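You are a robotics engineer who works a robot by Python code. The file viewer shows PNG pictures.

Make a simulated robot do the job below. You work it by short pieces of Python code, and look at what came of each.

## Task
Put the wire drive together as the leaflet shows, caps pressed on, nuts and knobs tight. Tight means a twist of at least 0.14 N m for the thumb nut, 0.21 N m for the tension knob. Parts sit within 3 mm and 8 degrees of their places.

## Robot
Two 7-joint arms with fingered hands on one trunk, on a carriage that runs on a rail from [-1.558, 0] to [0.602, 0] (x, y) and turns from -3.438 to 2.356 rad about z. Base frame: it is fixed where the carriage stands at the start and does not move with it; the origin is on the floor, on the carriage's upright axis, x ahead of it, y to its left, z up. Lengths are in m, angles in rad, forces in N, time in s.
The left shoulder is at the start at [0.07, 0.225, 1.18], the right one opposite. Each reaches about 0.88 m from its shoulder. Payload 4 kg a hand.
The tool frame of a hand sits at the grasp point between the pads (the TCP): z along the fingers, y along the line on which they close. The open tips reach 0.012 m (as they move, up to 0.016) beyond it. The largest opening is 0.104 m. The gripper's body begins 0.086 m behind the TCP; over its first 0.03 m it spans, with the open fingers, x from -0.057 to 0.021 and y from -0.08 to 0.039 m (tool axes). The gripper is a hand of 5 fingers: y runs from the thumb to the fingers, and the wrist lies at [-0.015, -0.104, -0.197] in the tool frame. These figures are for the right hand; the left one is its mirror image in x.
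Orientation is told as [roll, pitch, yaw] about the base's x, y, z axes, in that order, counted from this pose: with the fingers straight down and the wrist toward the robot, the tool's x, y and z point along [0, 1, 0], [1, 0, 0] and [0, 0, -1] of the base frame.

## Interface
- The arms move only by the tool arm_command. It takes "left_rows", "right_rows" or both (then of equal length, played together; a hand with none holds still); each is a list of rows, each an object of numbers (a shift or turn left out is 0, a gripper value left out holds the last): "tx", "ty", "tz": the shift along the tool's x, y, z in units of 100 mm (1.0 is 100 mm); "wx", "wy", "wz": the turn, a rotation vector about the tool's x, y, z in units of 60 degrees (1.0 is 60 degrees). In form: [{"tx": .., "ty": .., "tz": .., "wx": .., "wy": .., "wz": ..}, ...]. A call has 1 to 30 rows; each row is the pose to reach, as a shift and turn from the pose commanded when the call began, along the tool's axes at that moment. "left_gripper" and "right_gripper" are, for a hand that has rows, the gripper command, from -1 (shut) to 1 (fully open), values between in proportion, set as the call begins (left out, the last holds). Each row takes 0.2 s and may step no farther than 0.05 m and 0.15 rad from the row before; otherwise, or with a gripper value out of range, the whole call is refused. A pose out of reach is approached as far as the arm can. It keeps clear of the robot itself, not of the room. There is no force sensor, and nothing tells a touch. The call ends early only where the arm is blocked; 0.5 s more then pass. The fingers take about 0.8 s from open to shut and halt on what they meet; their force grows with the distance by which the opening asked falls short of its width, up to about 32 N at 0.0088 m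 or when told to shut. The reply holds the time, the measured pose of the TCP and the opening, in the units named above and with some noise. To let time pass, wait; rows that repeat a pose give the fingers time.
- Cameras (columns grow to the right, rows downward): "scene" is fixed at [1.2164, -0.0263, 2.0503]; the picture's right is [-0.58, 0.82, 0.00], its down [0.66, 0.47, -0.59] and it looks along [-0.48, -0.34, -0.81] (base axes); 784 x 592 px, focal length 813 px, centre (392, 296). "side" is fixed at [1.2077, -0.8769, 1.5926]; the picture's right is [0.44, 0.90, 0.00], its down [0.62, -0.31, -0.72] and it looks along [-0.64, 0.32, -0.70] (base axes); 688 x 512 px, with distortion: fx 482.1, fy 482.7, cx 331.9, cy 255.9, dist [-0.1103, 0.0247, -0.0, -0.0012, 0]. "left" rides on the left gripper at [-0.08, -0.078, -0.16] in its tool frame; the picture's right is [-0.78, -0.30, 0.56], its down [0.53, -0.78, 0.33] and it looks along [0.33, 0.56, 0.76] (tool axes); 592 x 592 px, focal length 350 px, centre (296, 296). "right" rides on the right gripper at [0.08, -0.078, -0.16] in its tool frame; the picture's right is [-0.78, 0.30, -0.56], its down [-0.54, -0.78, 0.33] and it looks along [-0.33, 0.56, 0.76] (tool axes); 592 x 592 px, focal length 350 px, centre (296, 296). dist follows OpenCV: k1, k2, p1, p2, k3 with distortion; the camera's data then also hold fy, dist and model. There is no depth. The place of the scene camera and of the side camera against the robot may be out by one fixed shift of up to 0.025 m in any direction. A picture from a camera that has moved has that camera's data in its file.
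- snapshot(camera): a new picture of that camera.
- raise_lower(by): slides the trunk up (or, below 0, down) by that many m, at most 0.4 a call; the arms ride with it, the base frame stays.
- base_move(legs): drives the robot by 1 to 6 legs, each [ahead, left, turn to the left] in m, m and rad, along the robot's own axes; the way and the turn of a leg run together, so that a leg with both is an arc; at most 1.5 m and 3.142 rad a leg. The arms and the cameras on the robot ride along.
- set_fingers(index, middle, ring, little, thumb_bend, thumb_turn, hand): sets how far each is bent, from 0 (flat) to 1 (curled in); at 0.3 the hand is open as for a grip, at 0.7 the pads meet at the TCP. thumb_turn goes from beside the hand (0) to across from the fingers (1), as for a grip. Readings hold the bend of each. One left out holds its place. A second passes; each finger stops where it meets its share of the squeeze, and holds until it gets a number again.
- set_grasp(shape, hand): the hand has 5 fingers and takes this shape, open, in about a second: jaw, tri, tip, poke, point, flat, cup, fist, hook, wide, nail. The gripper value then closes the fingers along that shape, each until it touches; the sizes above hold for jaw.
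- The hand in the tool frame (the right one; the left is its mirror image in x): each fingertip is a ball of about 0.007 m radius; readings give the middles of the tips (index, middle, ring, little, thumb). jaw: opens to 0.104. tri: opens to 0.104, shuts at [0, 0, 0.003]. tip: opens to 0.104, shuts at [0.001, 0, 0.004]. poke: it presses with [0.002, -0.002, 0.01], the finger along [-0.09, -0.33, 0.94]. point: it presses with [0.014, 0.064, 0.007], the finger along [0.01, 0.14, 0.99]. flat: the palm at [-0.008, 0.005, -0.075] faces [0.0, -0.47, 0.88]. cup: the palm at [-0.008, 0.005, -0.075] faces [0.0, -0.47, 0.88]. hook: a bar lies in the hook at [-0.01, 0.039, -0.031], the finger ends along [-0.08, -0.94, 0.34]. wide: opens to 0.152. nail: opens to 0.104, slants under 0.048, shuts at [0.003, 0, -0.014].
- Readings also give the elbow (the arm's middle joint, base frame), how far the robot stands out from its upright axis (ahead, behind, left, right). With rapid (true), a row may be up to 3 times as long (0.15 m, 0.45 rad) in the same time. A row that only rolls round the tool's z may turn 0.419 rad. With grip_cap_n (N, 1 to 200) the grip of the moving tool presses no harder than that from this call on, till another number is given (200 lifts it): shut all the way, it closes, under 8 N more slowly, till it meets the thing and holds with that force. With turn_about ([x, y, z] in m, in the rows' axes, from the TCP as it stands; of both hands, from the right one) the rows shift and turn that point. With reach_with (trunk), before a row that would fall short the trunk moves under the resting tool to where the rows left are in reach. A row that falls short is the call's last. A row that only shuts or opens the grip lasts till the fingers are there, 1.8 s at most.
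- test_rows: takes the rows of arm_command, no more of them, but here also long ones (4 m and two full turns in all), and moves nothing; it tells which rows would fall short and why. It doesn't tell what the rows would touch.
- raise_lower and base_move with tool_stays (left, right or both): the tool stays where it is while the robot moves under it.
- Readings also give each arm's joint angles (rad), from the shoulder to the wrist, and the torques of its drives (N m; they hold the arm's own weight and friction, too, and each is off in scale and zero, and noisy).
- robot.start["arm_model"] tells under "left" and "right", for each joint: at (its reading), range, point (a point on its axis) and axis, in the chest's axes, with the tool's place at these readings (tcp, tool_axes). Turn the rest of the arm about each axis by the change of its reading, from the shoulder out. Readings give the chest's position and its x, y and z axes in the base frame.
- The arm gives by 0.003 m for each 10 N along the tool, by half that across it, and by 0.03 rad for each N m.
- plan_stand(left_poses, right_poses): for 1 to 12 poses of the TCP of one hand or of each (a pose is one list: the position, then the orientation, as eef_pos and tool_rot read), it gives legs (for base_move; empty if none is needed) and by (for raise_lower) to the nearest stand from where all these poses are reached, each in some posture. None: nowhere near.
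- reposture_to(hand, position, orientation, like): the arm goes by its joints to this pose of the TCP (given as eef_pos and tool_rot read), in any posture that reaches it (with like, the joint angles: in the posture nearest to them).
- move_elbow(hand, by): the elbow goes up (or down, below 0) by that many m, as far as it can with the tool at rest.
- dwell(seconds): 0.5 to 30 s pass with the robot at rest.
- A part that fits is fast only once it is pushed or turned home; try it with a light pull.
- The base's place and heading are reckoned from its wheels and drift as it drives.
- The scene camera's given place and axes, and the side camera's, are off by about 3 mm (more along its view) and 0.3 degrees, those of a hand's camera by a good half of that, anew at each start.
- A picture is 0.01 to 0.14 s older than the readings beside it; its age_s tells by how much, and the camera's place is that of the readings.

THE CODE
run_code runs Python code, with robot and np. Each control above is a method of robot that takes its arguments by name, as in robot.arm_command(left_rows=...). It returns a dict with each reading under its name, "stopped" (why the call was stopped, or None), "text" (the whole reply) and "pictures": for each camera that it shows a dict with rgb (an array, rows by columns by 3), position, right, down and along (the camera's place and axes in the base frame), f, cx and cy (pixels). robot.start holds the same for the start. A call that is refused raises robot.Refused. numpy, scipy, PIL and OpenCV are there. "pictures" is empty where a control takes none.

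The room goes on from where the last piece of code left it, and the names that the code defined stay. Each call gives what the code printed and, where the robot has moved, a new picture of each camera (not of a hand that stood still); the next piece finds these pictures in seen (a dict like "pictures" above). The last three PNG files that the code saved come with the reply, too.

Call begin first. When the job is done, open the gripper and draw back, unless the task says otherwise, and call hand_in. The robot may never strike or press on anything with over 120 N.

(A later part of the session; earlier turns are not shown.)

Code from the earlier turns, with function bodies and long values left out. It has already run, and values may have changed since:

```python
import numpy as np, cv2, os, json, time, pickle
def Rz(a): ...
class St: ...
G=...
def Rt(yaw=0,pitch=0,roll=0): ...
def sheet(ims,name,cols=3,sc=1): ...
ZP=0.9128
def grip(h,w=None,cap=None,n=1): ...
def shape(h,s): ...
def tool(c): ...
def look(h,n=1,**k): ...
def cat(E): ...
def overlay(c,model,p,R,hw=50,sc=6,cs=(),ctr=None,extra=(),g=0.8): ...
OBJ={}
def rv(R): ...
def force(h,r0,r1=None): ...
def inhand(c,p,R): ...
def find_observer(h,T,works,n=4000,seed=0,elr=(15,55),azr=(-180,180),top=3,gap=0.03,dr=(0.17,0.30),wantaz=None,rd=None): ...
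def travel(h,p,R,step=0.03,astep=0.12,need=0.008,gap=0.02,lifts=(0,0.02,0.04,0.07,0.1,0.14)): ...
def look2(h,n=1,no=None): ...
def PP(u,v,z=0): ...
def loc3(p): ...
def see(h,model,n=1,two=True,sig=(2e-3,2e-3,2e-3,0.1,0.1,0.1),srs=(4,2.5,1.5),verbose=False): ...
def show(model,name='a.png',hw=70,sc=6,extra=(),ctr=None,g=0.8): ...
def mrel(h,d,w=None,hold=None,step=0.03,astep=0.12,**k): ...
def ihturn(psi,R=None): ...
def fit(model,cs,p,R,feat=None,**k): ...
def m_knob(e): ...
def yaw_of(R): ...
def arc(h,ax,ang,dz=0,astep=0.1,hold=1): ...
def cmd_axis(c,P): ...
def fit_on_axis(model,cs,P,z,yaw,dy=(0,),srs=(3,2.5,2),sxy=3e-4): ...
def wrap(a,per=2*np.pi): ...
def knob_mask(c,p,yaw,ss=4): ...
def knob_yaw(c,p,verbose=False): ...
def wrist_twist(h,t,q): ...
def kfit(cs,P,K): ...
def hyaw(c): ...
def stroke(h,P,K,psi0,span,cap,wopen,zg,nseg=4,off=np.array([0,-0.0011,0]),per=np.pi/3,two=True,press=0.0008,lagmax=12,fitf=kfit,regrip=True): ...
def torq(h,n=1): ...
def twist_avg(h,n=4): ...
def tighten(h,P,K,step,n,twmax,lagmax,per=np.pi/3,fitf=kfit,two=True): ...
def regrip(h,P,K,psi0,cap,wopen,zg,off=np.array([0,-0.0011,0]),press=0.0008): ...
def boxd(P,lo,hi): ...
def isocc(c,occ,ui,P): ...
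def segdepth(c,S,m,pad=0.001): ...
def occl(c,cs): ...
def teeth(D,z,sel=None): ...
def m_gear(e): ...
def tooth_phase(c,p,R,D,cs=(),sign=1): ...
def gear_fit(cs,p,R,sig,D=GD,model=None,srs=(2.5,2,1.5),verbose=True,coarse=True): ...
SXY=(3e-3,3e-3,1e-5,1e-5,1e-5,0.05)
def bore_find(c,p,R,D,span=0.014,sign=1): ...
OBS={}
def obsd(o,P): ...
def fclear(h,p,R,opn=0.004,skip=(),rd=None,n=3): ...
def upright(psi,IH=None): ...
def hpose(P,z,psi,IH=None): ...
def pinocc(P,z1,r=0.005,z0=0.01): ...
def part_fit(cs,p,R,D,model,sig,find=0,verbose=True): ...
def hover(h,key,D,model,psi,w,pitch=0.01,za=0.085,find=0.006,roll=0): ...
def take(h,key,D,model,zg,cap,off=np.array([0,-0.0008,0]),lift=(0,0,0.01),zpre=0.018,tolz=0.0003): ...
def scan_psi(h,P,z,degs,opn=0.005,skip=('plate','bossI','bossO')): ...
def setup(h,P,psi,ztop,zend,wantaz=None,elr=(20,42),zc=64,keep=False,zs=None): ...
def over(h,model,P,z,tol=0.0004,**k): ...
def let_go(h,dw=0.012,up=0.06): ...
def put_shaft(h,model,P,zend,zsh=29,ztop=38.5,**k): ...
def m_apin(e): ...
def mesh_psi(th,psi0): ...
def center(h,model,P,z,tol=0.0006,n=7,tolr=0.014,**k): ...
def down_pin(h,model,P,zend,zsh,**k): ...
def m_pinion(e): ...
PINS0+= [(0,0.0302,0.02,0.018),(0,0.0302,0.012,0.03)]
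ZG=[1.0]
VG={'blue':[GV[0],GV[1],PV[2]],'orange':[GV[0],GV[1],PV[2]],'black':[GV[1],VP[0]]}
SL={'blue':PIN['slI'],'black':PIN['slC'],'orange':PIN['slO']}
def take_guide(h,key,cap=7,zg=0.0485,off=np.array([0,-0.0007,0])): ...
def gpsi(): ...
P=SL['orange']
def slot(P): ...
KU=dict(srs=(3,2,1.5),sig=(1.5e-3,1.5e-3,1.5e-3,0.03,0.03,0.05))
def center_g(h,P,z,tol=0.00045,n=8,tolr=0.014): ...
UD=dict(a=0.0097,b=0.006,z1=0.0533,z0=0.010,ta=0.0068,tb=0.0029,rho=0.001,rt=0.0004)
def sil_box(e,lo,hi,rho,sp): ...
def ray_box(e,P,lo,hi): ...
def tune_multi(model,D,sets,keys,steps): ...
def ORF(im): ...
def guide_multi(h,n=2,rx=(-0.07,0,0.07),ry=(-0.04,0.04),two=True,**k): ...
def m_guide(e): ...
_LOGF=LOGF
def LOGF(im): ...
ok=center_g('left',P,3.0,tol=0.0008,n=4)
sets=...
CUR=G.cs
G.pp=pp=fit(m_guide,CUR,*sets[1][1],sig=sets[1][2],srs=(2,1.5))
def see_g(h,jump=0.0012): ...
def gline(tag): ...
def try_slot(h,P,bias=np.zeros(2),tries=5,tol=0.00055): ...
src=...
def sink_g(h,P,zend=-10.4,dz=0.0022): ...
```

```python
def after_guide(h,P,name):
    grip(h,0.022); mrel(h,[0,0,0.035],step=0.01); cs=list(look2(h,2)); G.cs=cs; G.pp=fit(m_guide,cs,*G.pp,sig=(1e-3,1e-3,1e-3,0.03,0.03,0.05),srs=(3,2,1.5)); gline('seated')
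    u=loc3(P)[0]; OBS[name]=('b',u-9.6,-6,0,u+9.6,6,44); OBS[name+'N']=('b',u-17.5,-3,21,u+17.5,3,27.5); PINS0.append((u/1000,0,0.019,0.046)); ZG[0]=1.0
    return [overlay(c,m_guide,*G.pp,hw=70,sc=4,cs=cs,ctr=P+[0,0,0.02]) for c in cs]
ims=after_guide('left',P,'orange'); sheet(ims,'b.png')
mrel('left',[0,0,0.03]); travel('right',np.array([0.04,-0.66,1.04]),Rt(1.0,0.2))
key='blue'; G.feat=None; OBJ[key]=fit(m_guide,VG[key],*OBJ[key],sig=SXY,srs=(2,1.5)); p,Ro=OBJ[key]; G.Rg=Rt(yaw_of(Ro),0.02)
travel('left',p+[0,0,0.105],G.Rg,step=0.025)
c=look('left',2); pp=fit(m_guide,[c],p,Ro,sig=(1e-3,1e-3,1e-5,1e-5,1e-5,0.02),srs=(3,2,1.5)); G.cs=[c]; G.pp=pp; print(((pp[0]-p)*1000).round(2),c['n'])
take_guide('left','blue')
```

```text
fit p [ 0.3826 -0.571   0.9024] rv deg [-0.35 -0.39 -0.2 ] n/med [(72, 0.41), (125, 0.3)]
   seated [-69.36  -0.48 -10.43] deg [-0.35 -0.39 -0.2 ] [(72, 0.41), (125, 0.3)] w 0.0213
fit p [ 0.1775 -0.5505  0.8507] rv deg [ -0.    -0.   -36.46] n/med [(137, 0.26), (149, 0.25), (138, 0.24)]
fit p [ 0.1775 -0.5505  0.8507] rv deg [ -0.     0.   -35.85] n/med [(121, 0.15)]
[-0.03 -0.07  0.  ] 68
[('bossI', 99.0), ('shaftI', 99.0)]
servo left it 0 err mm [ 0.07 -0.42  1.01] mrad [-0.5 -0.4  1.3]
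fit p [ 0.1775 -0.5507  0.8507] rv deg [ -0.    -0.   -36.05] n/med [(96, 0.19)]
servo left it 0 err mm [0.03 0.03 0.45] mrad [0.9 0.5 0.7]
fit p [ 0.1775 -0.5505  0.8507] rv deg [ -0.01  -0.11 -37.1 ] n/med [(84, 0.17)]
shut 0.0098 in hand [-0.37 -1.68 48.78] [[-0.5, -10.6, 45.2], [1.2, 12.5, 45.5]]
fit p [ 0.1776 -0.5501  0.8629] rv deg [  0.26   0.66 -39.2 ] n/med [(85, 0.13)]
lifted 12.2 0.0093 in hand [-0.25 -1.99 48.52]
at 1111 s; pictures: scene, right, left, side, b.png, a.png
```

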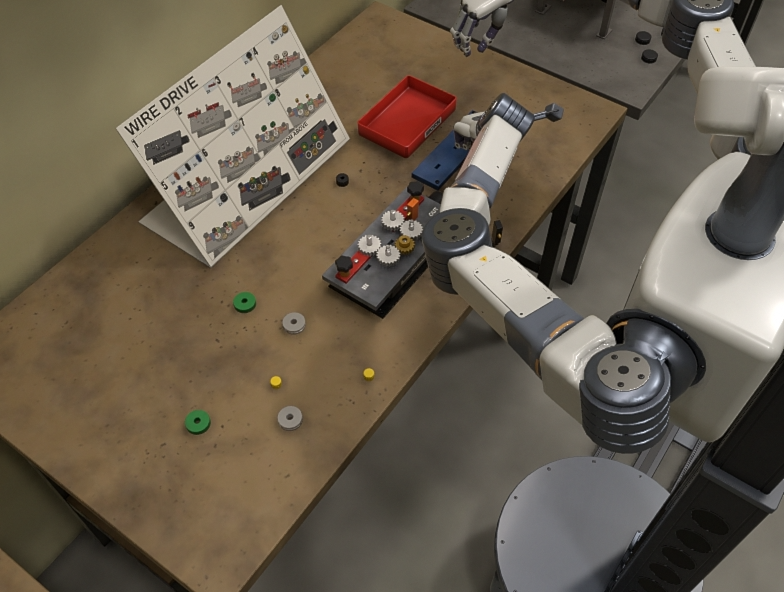

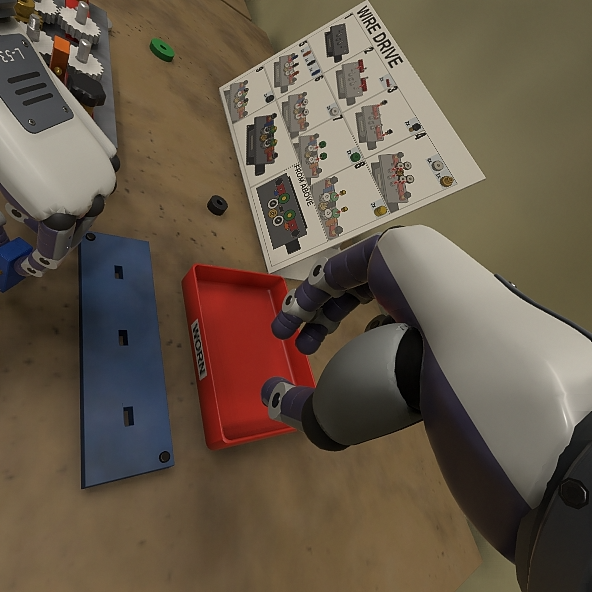

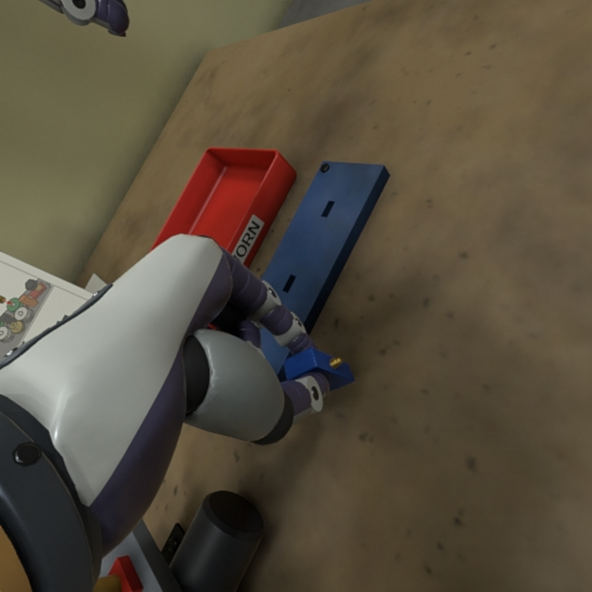

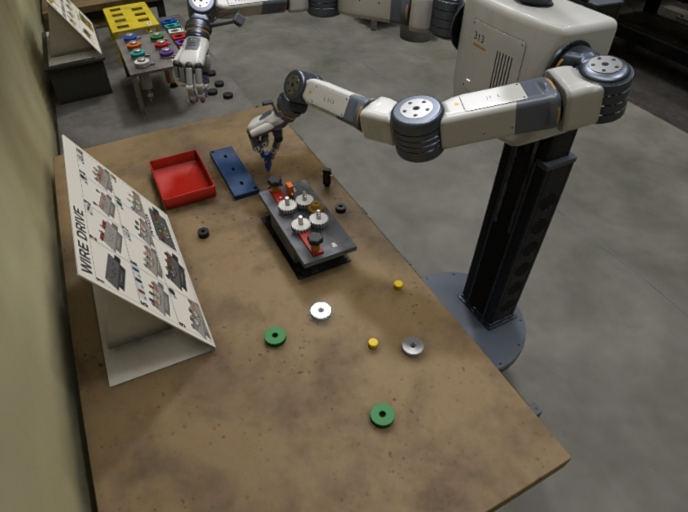

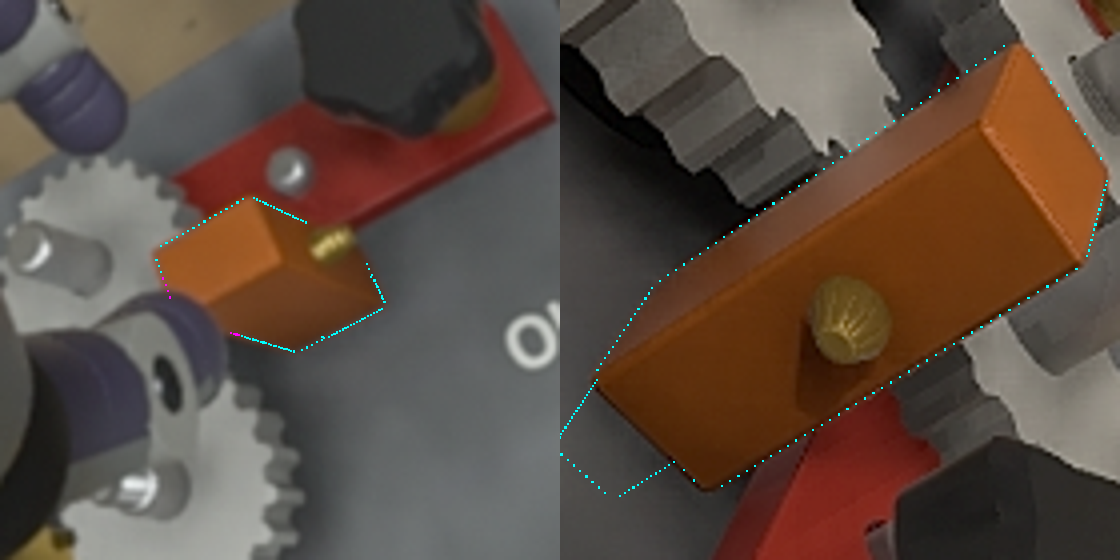

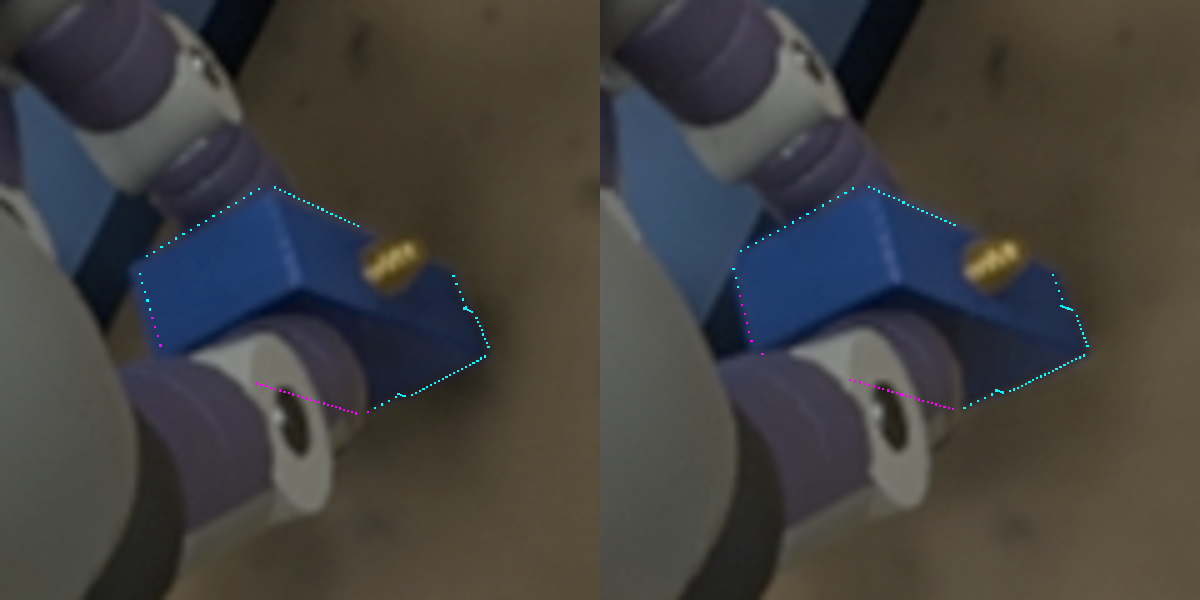

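```python
src='''
G.occO=[]
def isocc(c,occ,ui,P):
    o=occ[ui[:,1],ui[:,0]]
    o=o if occ.dtype==bool else o<np.linalg.norm(P-c['position'],axis=1)+0.001
    if G.occO:
        d=c['position']-P; d/=np.linalg.norm(d,axis=1,keepdims=True); s=np.r_[np.arange(2.5,40,1.5),np.arange(40,150,3.0)]
        Q=((P-PP(0,0))*1000)[:,None]+s[None,:,None]*d[:,None]; Qf=Q.reshape(-1,3); k=Qf[:,2]<56; hit=np.zeros(len(Qf),bool)
        for n in G.occO:
            ob=OBS[n]; hit[k]|=obsd(ob,Qf[k])<(1.6 if n[0]=='g' else 0.8)
        o=o|hit.reshape(len(P),-1).any(1)
    return o
def allobs(*ex): return [k for k in OBS if k not in ex and not k.startswith(('plate','boss','pboss'))]
'''
open('lib39.py','w').write(src); exec(src)
mrel('left',[0,0,0.04],step=0.012,hold=0); mrel('left',[0,0,0.085],step=0.018)
psi=gpsi(); print(np.degrees(psi)); P=SL['blue']; print(fclear('left',*hpose(P,-10,psi),opn=0.005))
travel('left',*hpose(P,66,psi),step=0.02,astep=0.07)
T=[P+[0,0,z] for z in(0.005,0.02,0.035,0.055)]
ob=find_observer('right',T,[hpose(P,3,psi),hpose(P,-10,psi),hpose(P,66,psi)],elr=(28,42),dr=(0.16,0.26),wantaz=175,azr=(166,180),top=1,n=7000); travel('right',*ob[0])
see('left',m_guide,two=False,**KU); mrel('left',np.r_[(P-G.pp[0])[:2],0]); mrel('left',[0,0,-0.04],step=0.01)
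G.feat=ORF; G.occO=allobs(); pp=guide_multi('left',rx=(-0.04,0,0.04),ry=(0,)); print(G.IH[0]*1000,[c['n'] for c in G.cs]); G.tipsIH=np.array(G.last['left_fingertips'])[[0,4]]
show(m_guide,hw=80,sc=4,ctr=P+[0,0,0.035],extra=[slot(P)])
```

```text
2.7853248460724176
[('gSI', 13.6), ('gAI', 14.0), ('knobI', 15.1)]
obs score 1.71 dist 0.189 el 32 az 173 ang 35 blk 0.00 [133. 213.] [ 0.478  -0.6697  0.9391] [ 1.29  0.43 -1.5   1.11  2.34 -0.65 -1.27]
   134 [68.29 -0.62 28.39] [-0.53  0.24  0.24] [(86, 0.16), (146, 0.38)]
   129 [68.29 -0.62 28.39] [-0.54  0.24  0.23] [(86, 0.16), (146, 0.39)]
   114 [68.26 -0.72 28.32] [-0.26  0.69 -0.85] [(84, 0.2), (151, 0.43)]
[-1.734  -2.6464 47.988 ] [96, 47]
at 1123 s; pictures: scene, right, left, side, a.png
```

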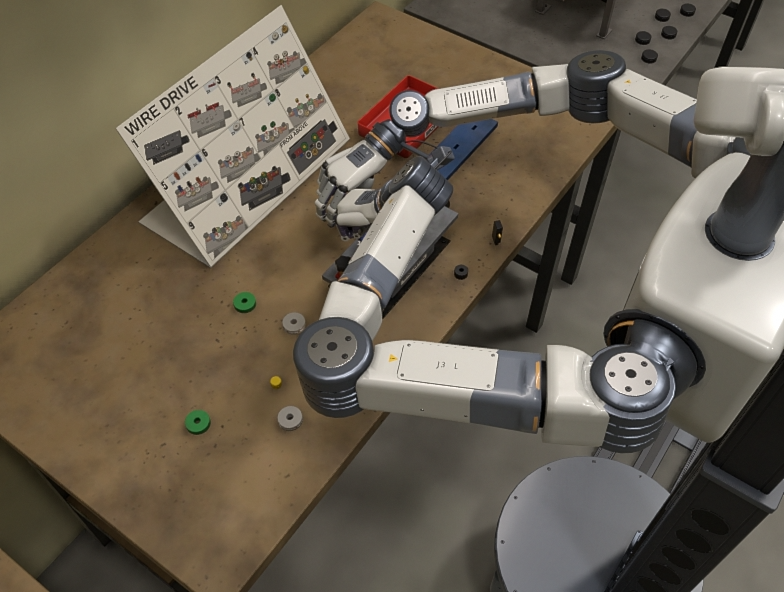

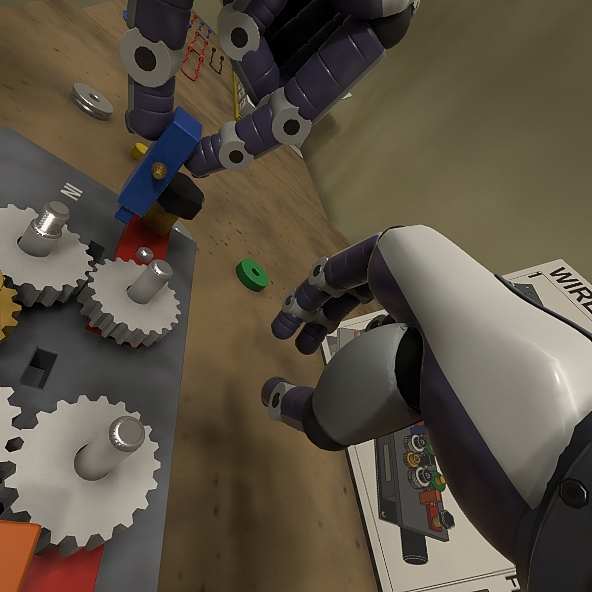

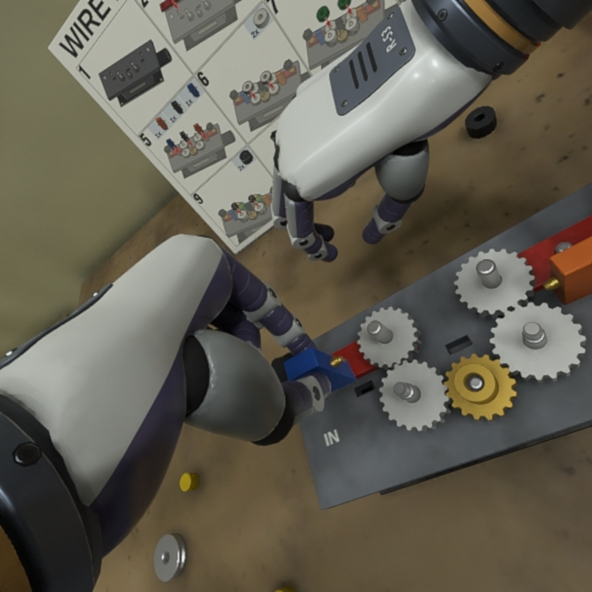

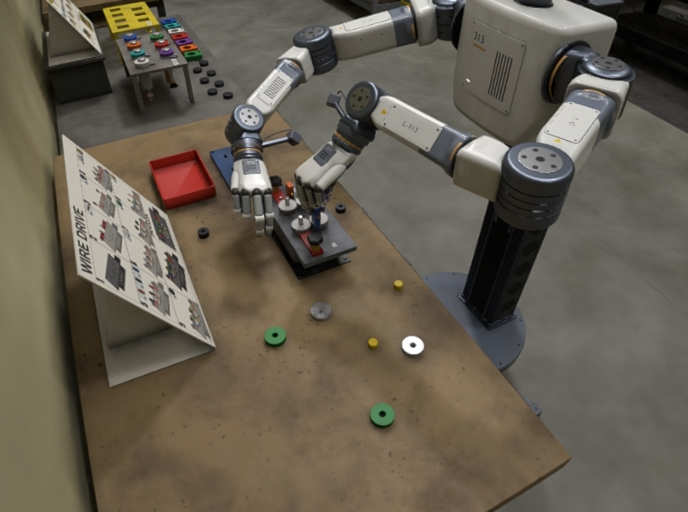

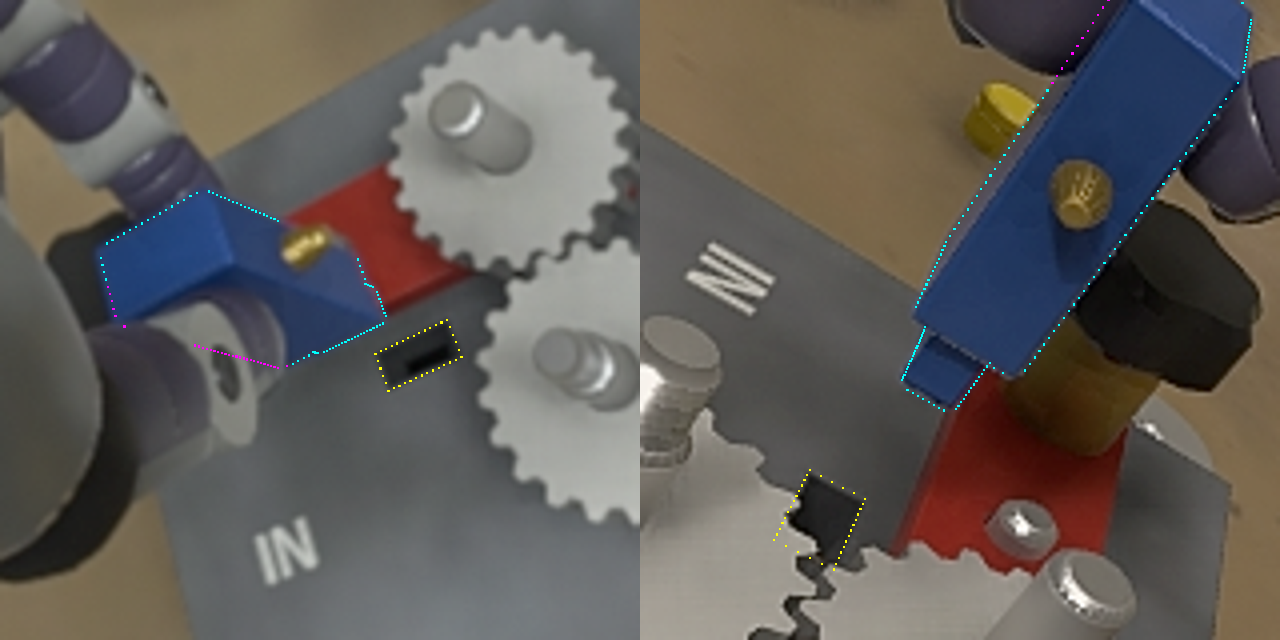

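```python
mrel('left',np.r_[(P-G.pp[0])[:2],0],hold=0); mrel('left',[0,0,ZP+0.005-G.pp[0][2]],step=0.005); see_g('left'); gline('low')
r=try_slot('left',P,tries=3); print(r)
show(m_guide,hw=50,sc=7,ctr=P+[0,0,0.016],extra=[slot(P)])
```

```text
low [70.55  0.44  4.38] deg [-0.13 -0.05 -0.67] [(81, 0.4), (142, 0.28)] w 0.0102
   aim [70.64  0.59  1.45] deg [0.08 0.02 0.18] [(84, 0.41), (132, 0.29)] w 0.0102
   aim [68.58 -0.44  1.42] deg [-0.41  0.66 -3.78] [(71, 0.49), (119, 0.27)] w 0.0102
   aim [68.37  0.8   1.47] deg [0.5  0.44 3.26] [(85, 0.25), (115, 0.39)] w 0.0102
   aim [69.76  0.6   1.45] deg [-0.02  0.15  0.92] [(84, 0.31), (113, 0.4)] w 0.0102
   aim [69.23 -0.06  1.3 ] deg [-0.46  0.11  2.15] [(86, 0.41), (113, 0.32)] w 0.0102
   aim [70.67 -0.4   1.07] deg [-0.01 -0.65 -3.89] [(86, 0.7), (123, 0.27)] w 0.0102
   aim [68.82  0.81  1.14] deg [0.6  0.16 2.01] [(84, 0.3), (114, 0.39)] w 0.0102
   down [69.7   0.32 -1.  ] deg [ 0.   -0.08  2.47] [(85, 0.28), (107, 0.33)] w 0.0096
in
at 1130 s; pictures: scene, left, side, a.png
```

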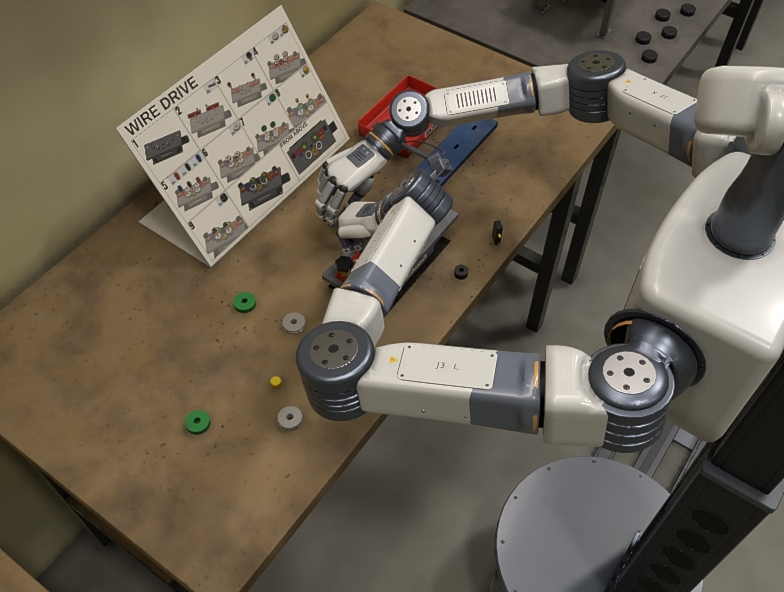

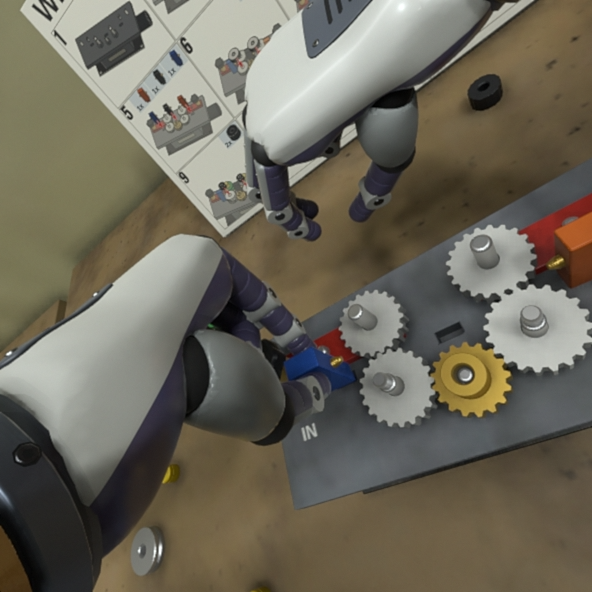

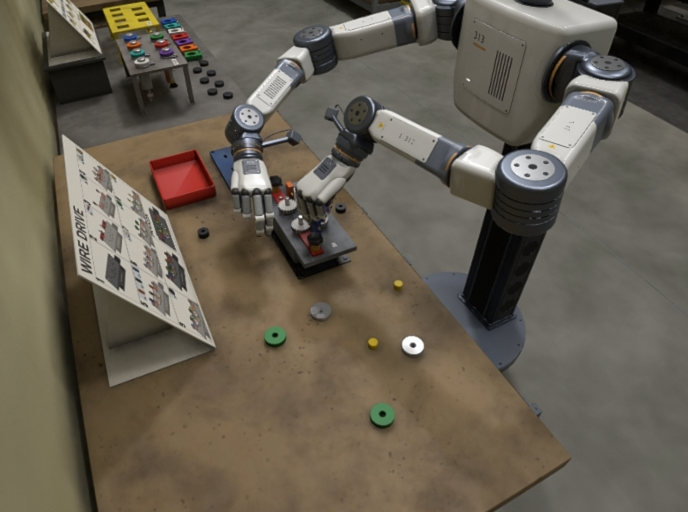

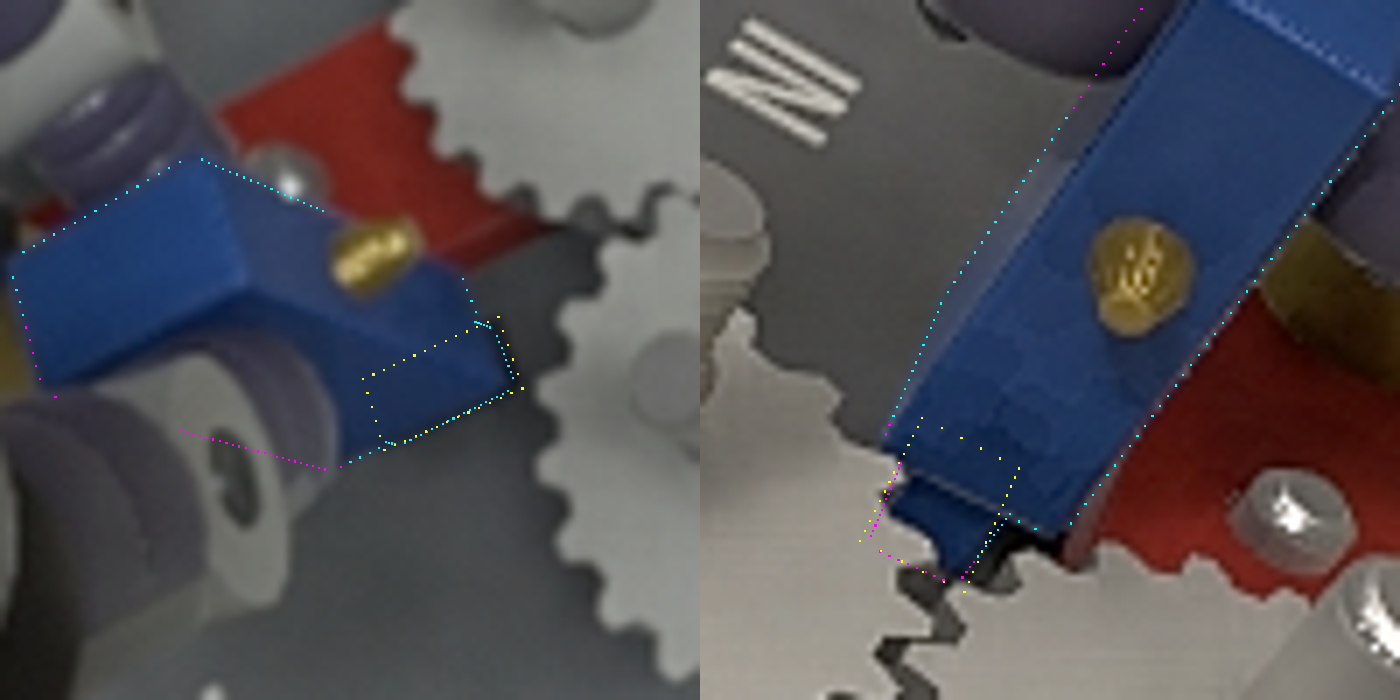

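```python
r=sink_g('left',P); print(r)
show(m_guide,hw=55,sc=6,ctr=P+[0,0,0.02],extra=[slot(P)])
```

```text
102 [69.27 -0.62 -3.95] [-1.34  0.52 -2.56] [(59, 0.27), (95, 0.25)]
   100 [69.22 -0.63 -3.93] [-1.35  0.57 -2.56] [(59, 0.28), (95, 0.25)]
   100 [69.26 -0.63 -3.93] [-1.36  0.51 -2.56] [(59, 0.28), (95, 0.25)]
   lag -0.74 F [-0.6 -1.1 -0.7] [69.27 -0.62 -3.95] deg [-1.34  0.52 -2.56] [(59, 0.27), (95, 0.25)] w 0.0086
   91 [69.92 -1.2  -6.56] [-2.26  0.99 -1.9 ] [(58, 0.36), (87, 0.22)]
   91 [69.92 -1.18 -6.56] [-2.24  1.01 -1.92] [(58, 0.36), (87, 0.22)]
   90 [69.92 -1.17 -6.57] [-2.22  1.01 -1.95] [(58, 0.36), (87, 0.22)]
   lag -1.16 F [0.2 0.5 0.8] [69.92 -1.2  -6.56] deg [-2.26  0.99 -1.9 ] [(58, 0.36), (87, 0.22)] w 0.0075
   lag -0.88 F [-0.5 -1.5 -0.9] [70.06 -2.18 -8.48] deg [-2.44  0.06 -1.25] [(53, 0.5), (83, 0.27)] w 0.007
   lag -0.41 F [-0.4 -0.5 -0.2] [ 70.03  -2.43 -10.21] deg [-2.95 -0.15 -0.59] [(47, 0.37), (79, 0.36)] w 0.007
   lag 0.04 F [-0.3  0.3 -0.4] [ 69.88  -2.52 -10.36] deg [-2.86  0.17 -0.59] [(46, 0.3), (78, 0.32)] w 0.007
down
at 1134 s; pictures: scene, left, side, a.png
```

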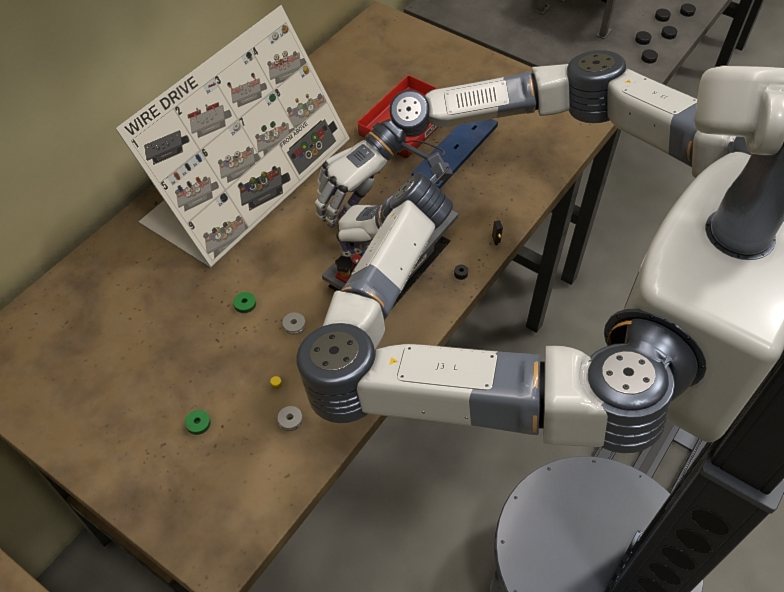

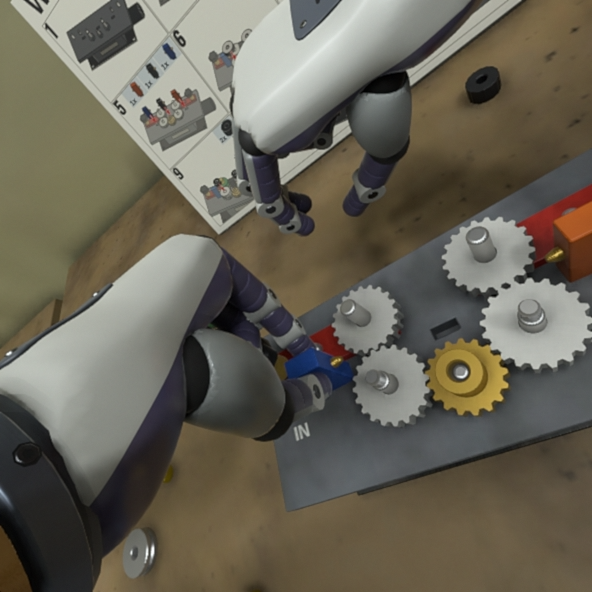

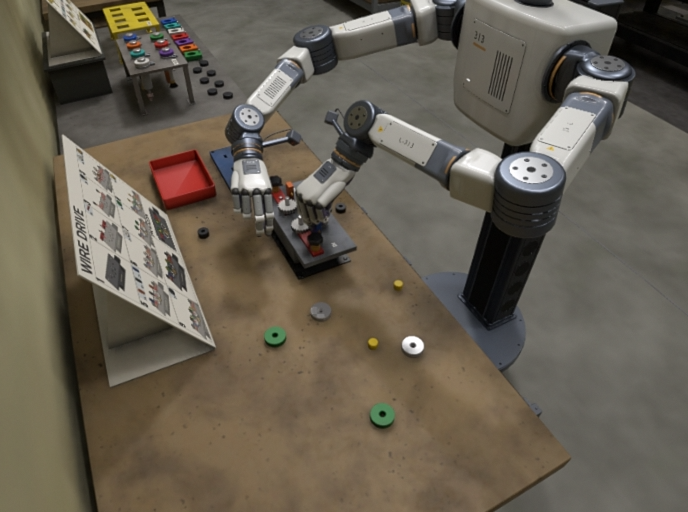

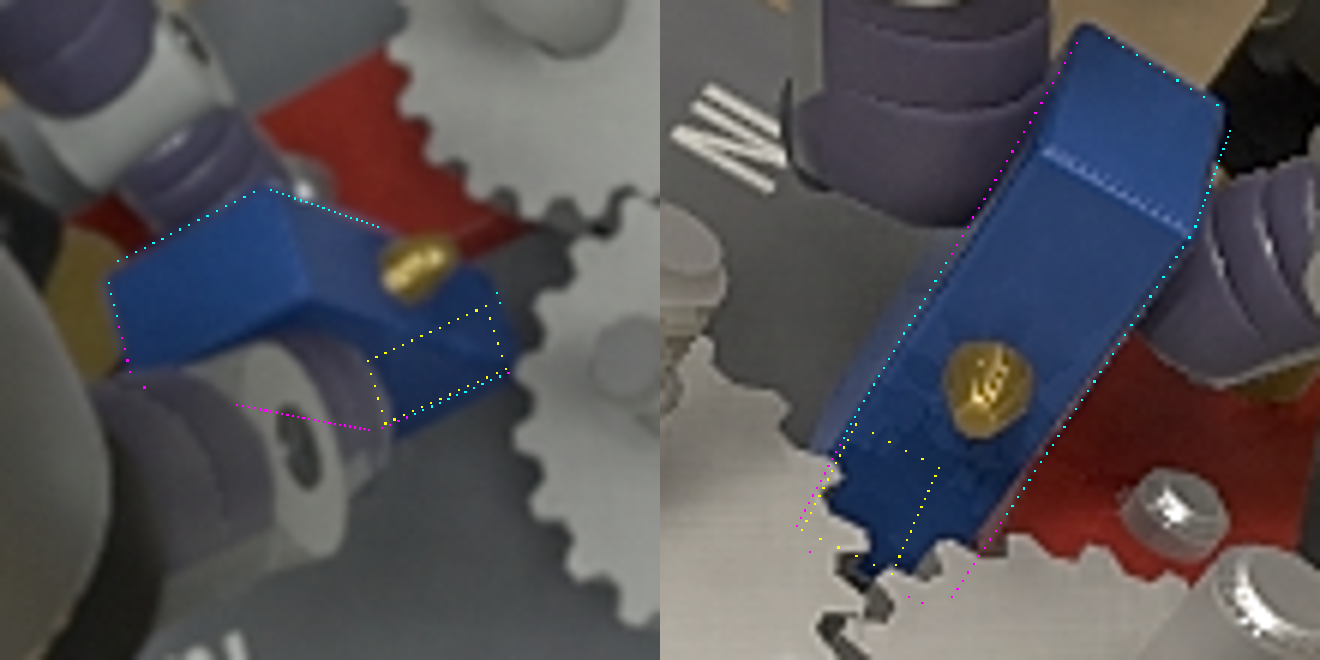

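```python
G.feat=None; G.pp=fit(m_guide,G.cs,P+[0,0,-0.0098],np.eye(3),sig=(7e-4,7e-4,2e-3,0.03,0.03,0.05),srs=(3,2,1.5)); gline('held')
if G.pp[0][2]-ZP<-0.009:
    G.pp=(P+[0,0,-0.0098],np.eye(3)); ims=after_guide('left',P,'blue'); sheet(ims,'a.png')
else: show(m_guide,hw=55,sc=6,ctr=P+[0,0,0.02],extra=[slot(P)])
```

```text
fit p [ 0.5216 -0.5709  0.9026] rv deg [-0.46  0.5   4.12] n/med [(47, 0.23), (75, 0.19)]
   held [ 69.63  -0.38 -10.22] deg [-0.48  0.48  4.12] [(47, 0.23), (75, 0.19)] w 0.007
fit p [ 0.5216 -0.5704  0.9029] rv deg [0.26 0.47 2.83] n/med [(72, 0.17), (101, 0.21)]
   seated [69.64  0.06 -9.95] deg [0.25 0.47 2.83] [(72, 0.17), (101, 0.21)] w 0.0201
at 1137 s; pictures: scene, left, side, a.png
```

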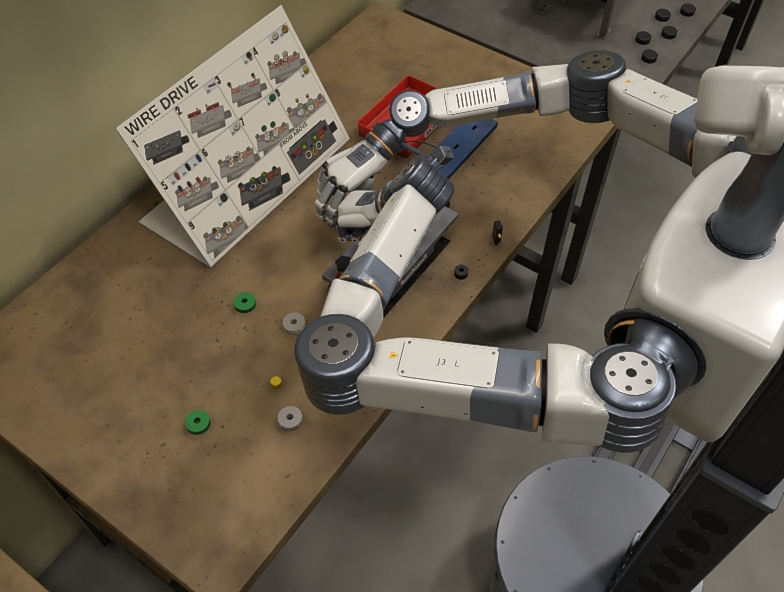

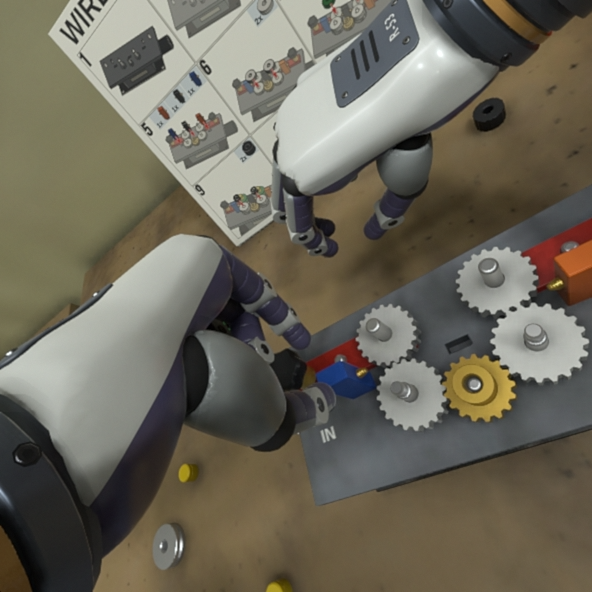

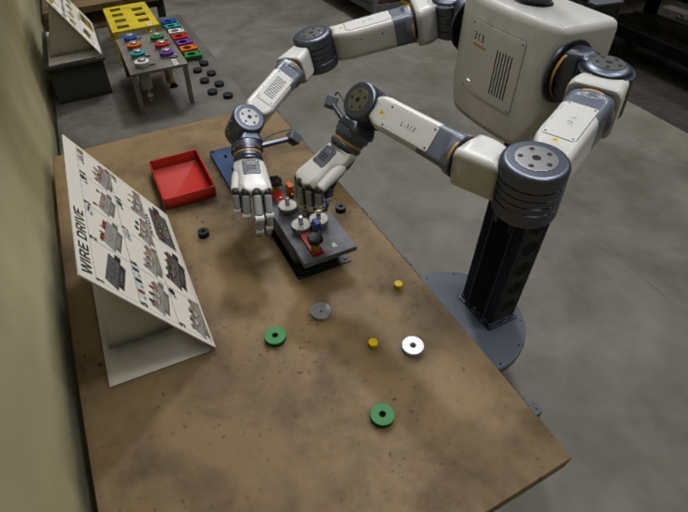

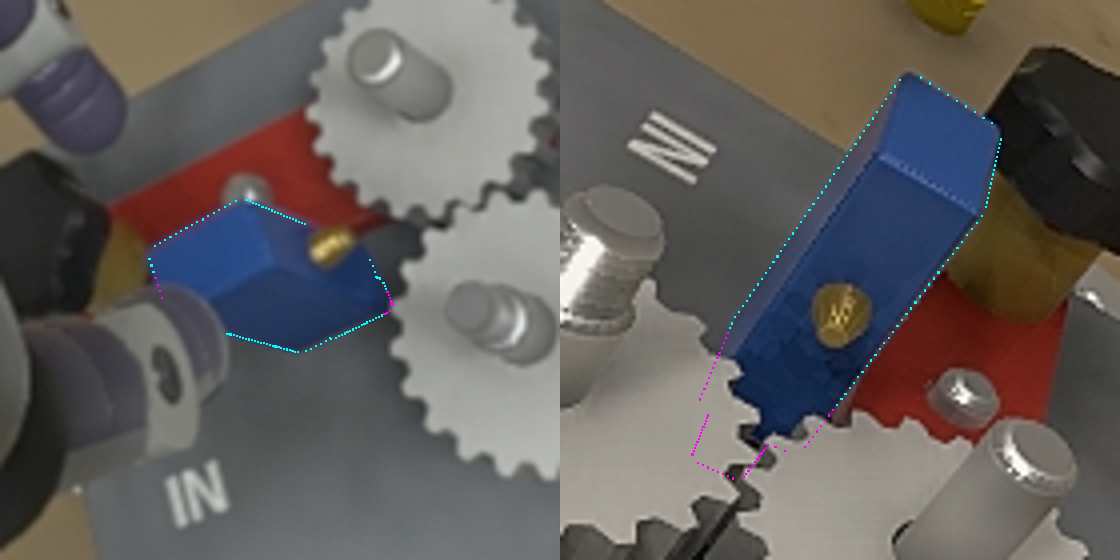

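```python
G.occO=[]
mrel('left',[0.02,0,0.04]); travel('left',np.array([0.66,-0.60,1.04]),Rt(-0.8,0.1))
mrel('right',[-0.02,0,0.05]); shape('right','tip'); grip('right',0.022)
key='black'; OBJ[key]=fit(m_guide,VG[key],*OBJ[key],sig=SXY,srs=(2,1.5)); p,Ro=OBJ[key]; G.Rg=Rt(yaw_of(Ro),0.02)
travel('right',np.array([0.30,-0.55,1.02]),Rt(0.9,0.1),step=0.025)
travel('right',p+[0,0,0.10],G.Rg,step=0.025); print(G.last['right_joint angles'],G.last['right_fingertips'])
c=look('right',2); pp=fit(m_guide,[c],p,Ro,sig=(1e-3,1e-3,1e-5,1e-5,1e-5,0.02),srs=(3,2,1.5)); G.cs=[c]; G.pp=pp; print(((pp[0]-p)*1000).round(2),c['n'])
take_guide('right','black')
```

```text
fit p [ 0.2963 -0.4379  0.8507] rv deg [-0.    0.   47.16] n/med [(136, 0.36), (140, 0.32)]
[1.843, 1.112, -2.159, 2.26, 1.114, -0.613, 0.527] [[0.0004, 0.0179, 0.0038], [-0.0094, -0.0046, -0.0467], [-0.025, -0.007, -0.0555], [-0.0365, -0.0084, -0.0619], [0.0001, -0.0188, 0.0028]]
fit p [ 0.2959 -0.4379  0.8507] rv deg [-0.    0.   47.06] n/med [(121, 0.14)]
[-0.36 -0.01  0.  ] 206
[('plate', 37.5), ('knobO', 92.0)]
servo right it 1 err mm [ 0.27  0.36 -0.1 ] mrad [-0.2  1.2  2. ]
fit p [ 0.2959 -0.4382  0.8507] rv deg [-0.    0.   46.86] n/med [(96, 0.22)]
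servo right it 1 err mm [0.19 0.17 0.1 ] mrad [0.  1.8 2.4]
fit p [ 0.2961 -0.4375  0.8507] rv deg [ 1.33 -0.35 48.84] n/med [(86, 0.11)]
shut 0.0092 in hand [ 0.23 -1.97 48.6 ] [[1.1, -11.0, 45.7], [0.1, 12.2, 45.6]]
fit p [ 0.2958 -0.4375  0.8629] rv deg [ 1.22 -0.37 48.87] n/med [(86, 0.12)]
lifted 12.2 0.0092 in hand [ 0.4  -2.07 48.18]
at 1155 s; pictures: scene, right, left, side, a.png
```

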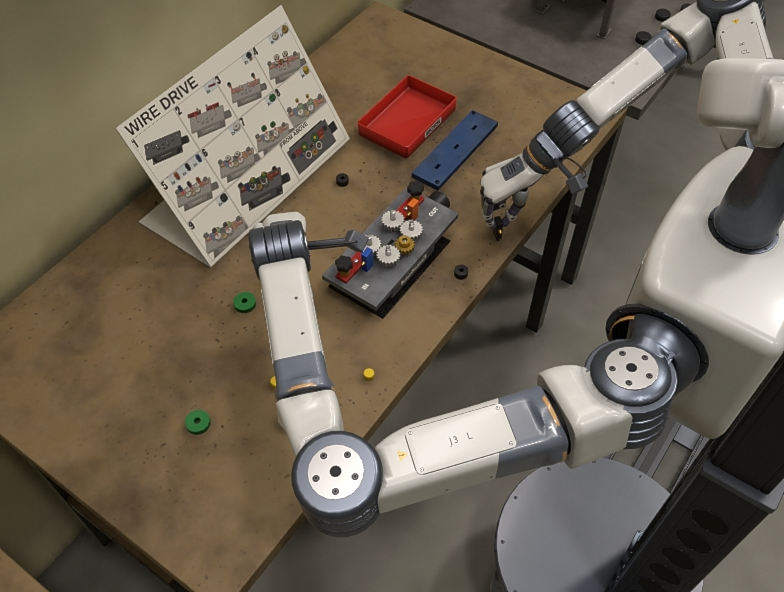

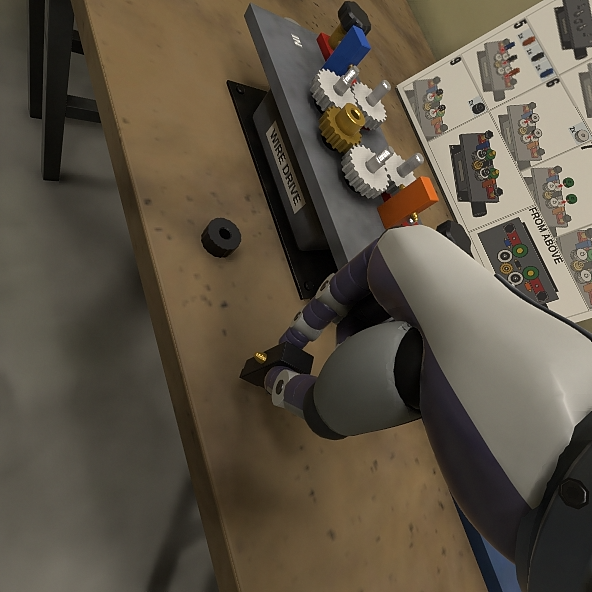

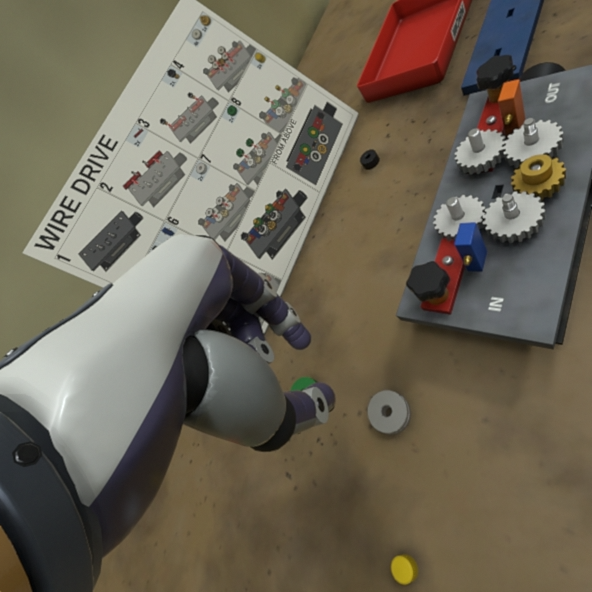

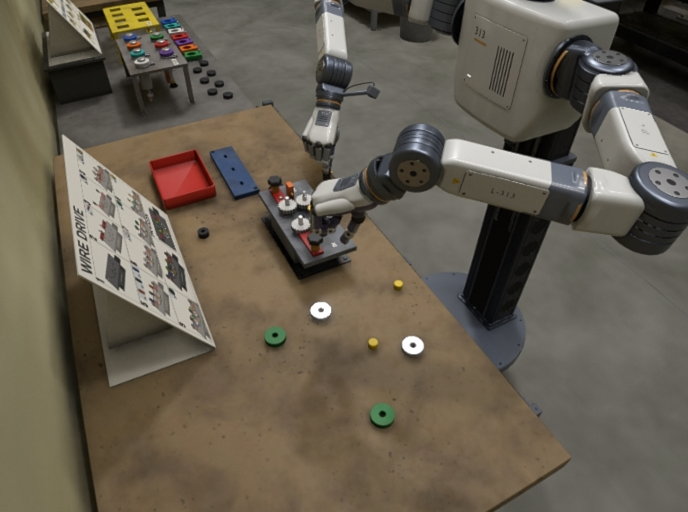

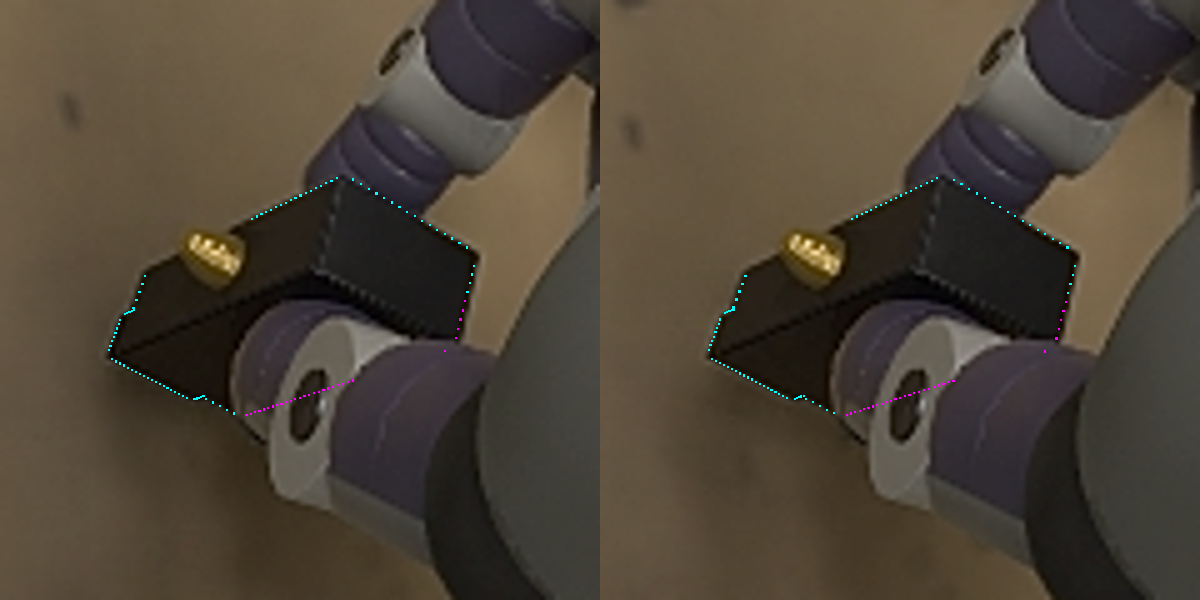

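```python
_isocc=isocc; G.slotP=None
def isocc(c,occ,ui,P_):
    o=_isocc(c,occ,ui,P_)
    if G.slotP is not None:
        d=P_-c['position']; Q=P_+d*((ZP-P_[:,2])/d[:,2])[:,None]-G.slotP; o=o|((abs(Q[:,0])<0.0087)&(abs(Q[:,1])<0.0047))
    return o
mrel('right',[0,-0.005,0.04],step=0.012,hold=0); mrel('right',[0,-0.02,0.08],step=0.018)
psi=gpsi(); print(np.degrees(psi)); P=SL['black']; print(fclear('right',*hpose(P,-10,psi),opn=0.005))
travel('right',*hpose(P,66,psi),step=0.02,astep=0.07)
T=[P+[0,0,z] for z in(0.005,0.02,0.035,0.055)]
ob=find_observer('left',T,[hpose(P,3,psi),hpose(P,-10,psi),hpose(P,66,psi)],elr=(34,44),dr=(0.16,0.25),wantaz=3,azr=(-6,10),top=1,n=9000); travel('left',*ob[0])
see('right',m_guide,two=False,**KU); mrel('right',np.r_[(P-G.pp[0])[:2],0]); mrel('right',[0,0,-0.04],step=0.01)
G.occO=allobs(); G.slotP=P; pp=guide_multi('right',rx=(-0.04,0,0.04),ry=(0,)); print(G.IH[0]*1000,[c['n'] for c in G.cs]); G.tipsIH=np.array(G.last['right_fingertips'])[[0,4]]
show(m_guide,hw=80,sc=4,ctr=P+[0,0,0.035],extra=[slot(P)])
```

```text
-1.6192656892987243
[('hub', -1.6), ('pshaft', 5.2), ('pin', 9.4)]
obs score 1.57 dist 0.162 el 36 az 2 ang 35 blk 0.00 [502.  86.] [ 0.4795 -0.7131  0.9607] [ 1.19  0.41 -1.2   1.14  1.74 -0.73 -1.32]
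   80 [ 0.17 -0.48 27.95] [-1.45  0.2   1.01] [(83, 0.15), (146, 0.67)]
   71 [ 0.25 -0.3  28.36] [-1.36  0.19  0.3 ] [(82, 0.18), (148, 0.75)]
   42 [ 0.37  2.13 27.92] [ 1.68  0.19 -2.08] [(54, 0.39), (90, 0.48)]
[ 0.0124 -1.0657 48.9308] [103, 80]
at 1165 s; pictures: scene, right, left, side, a.png
```

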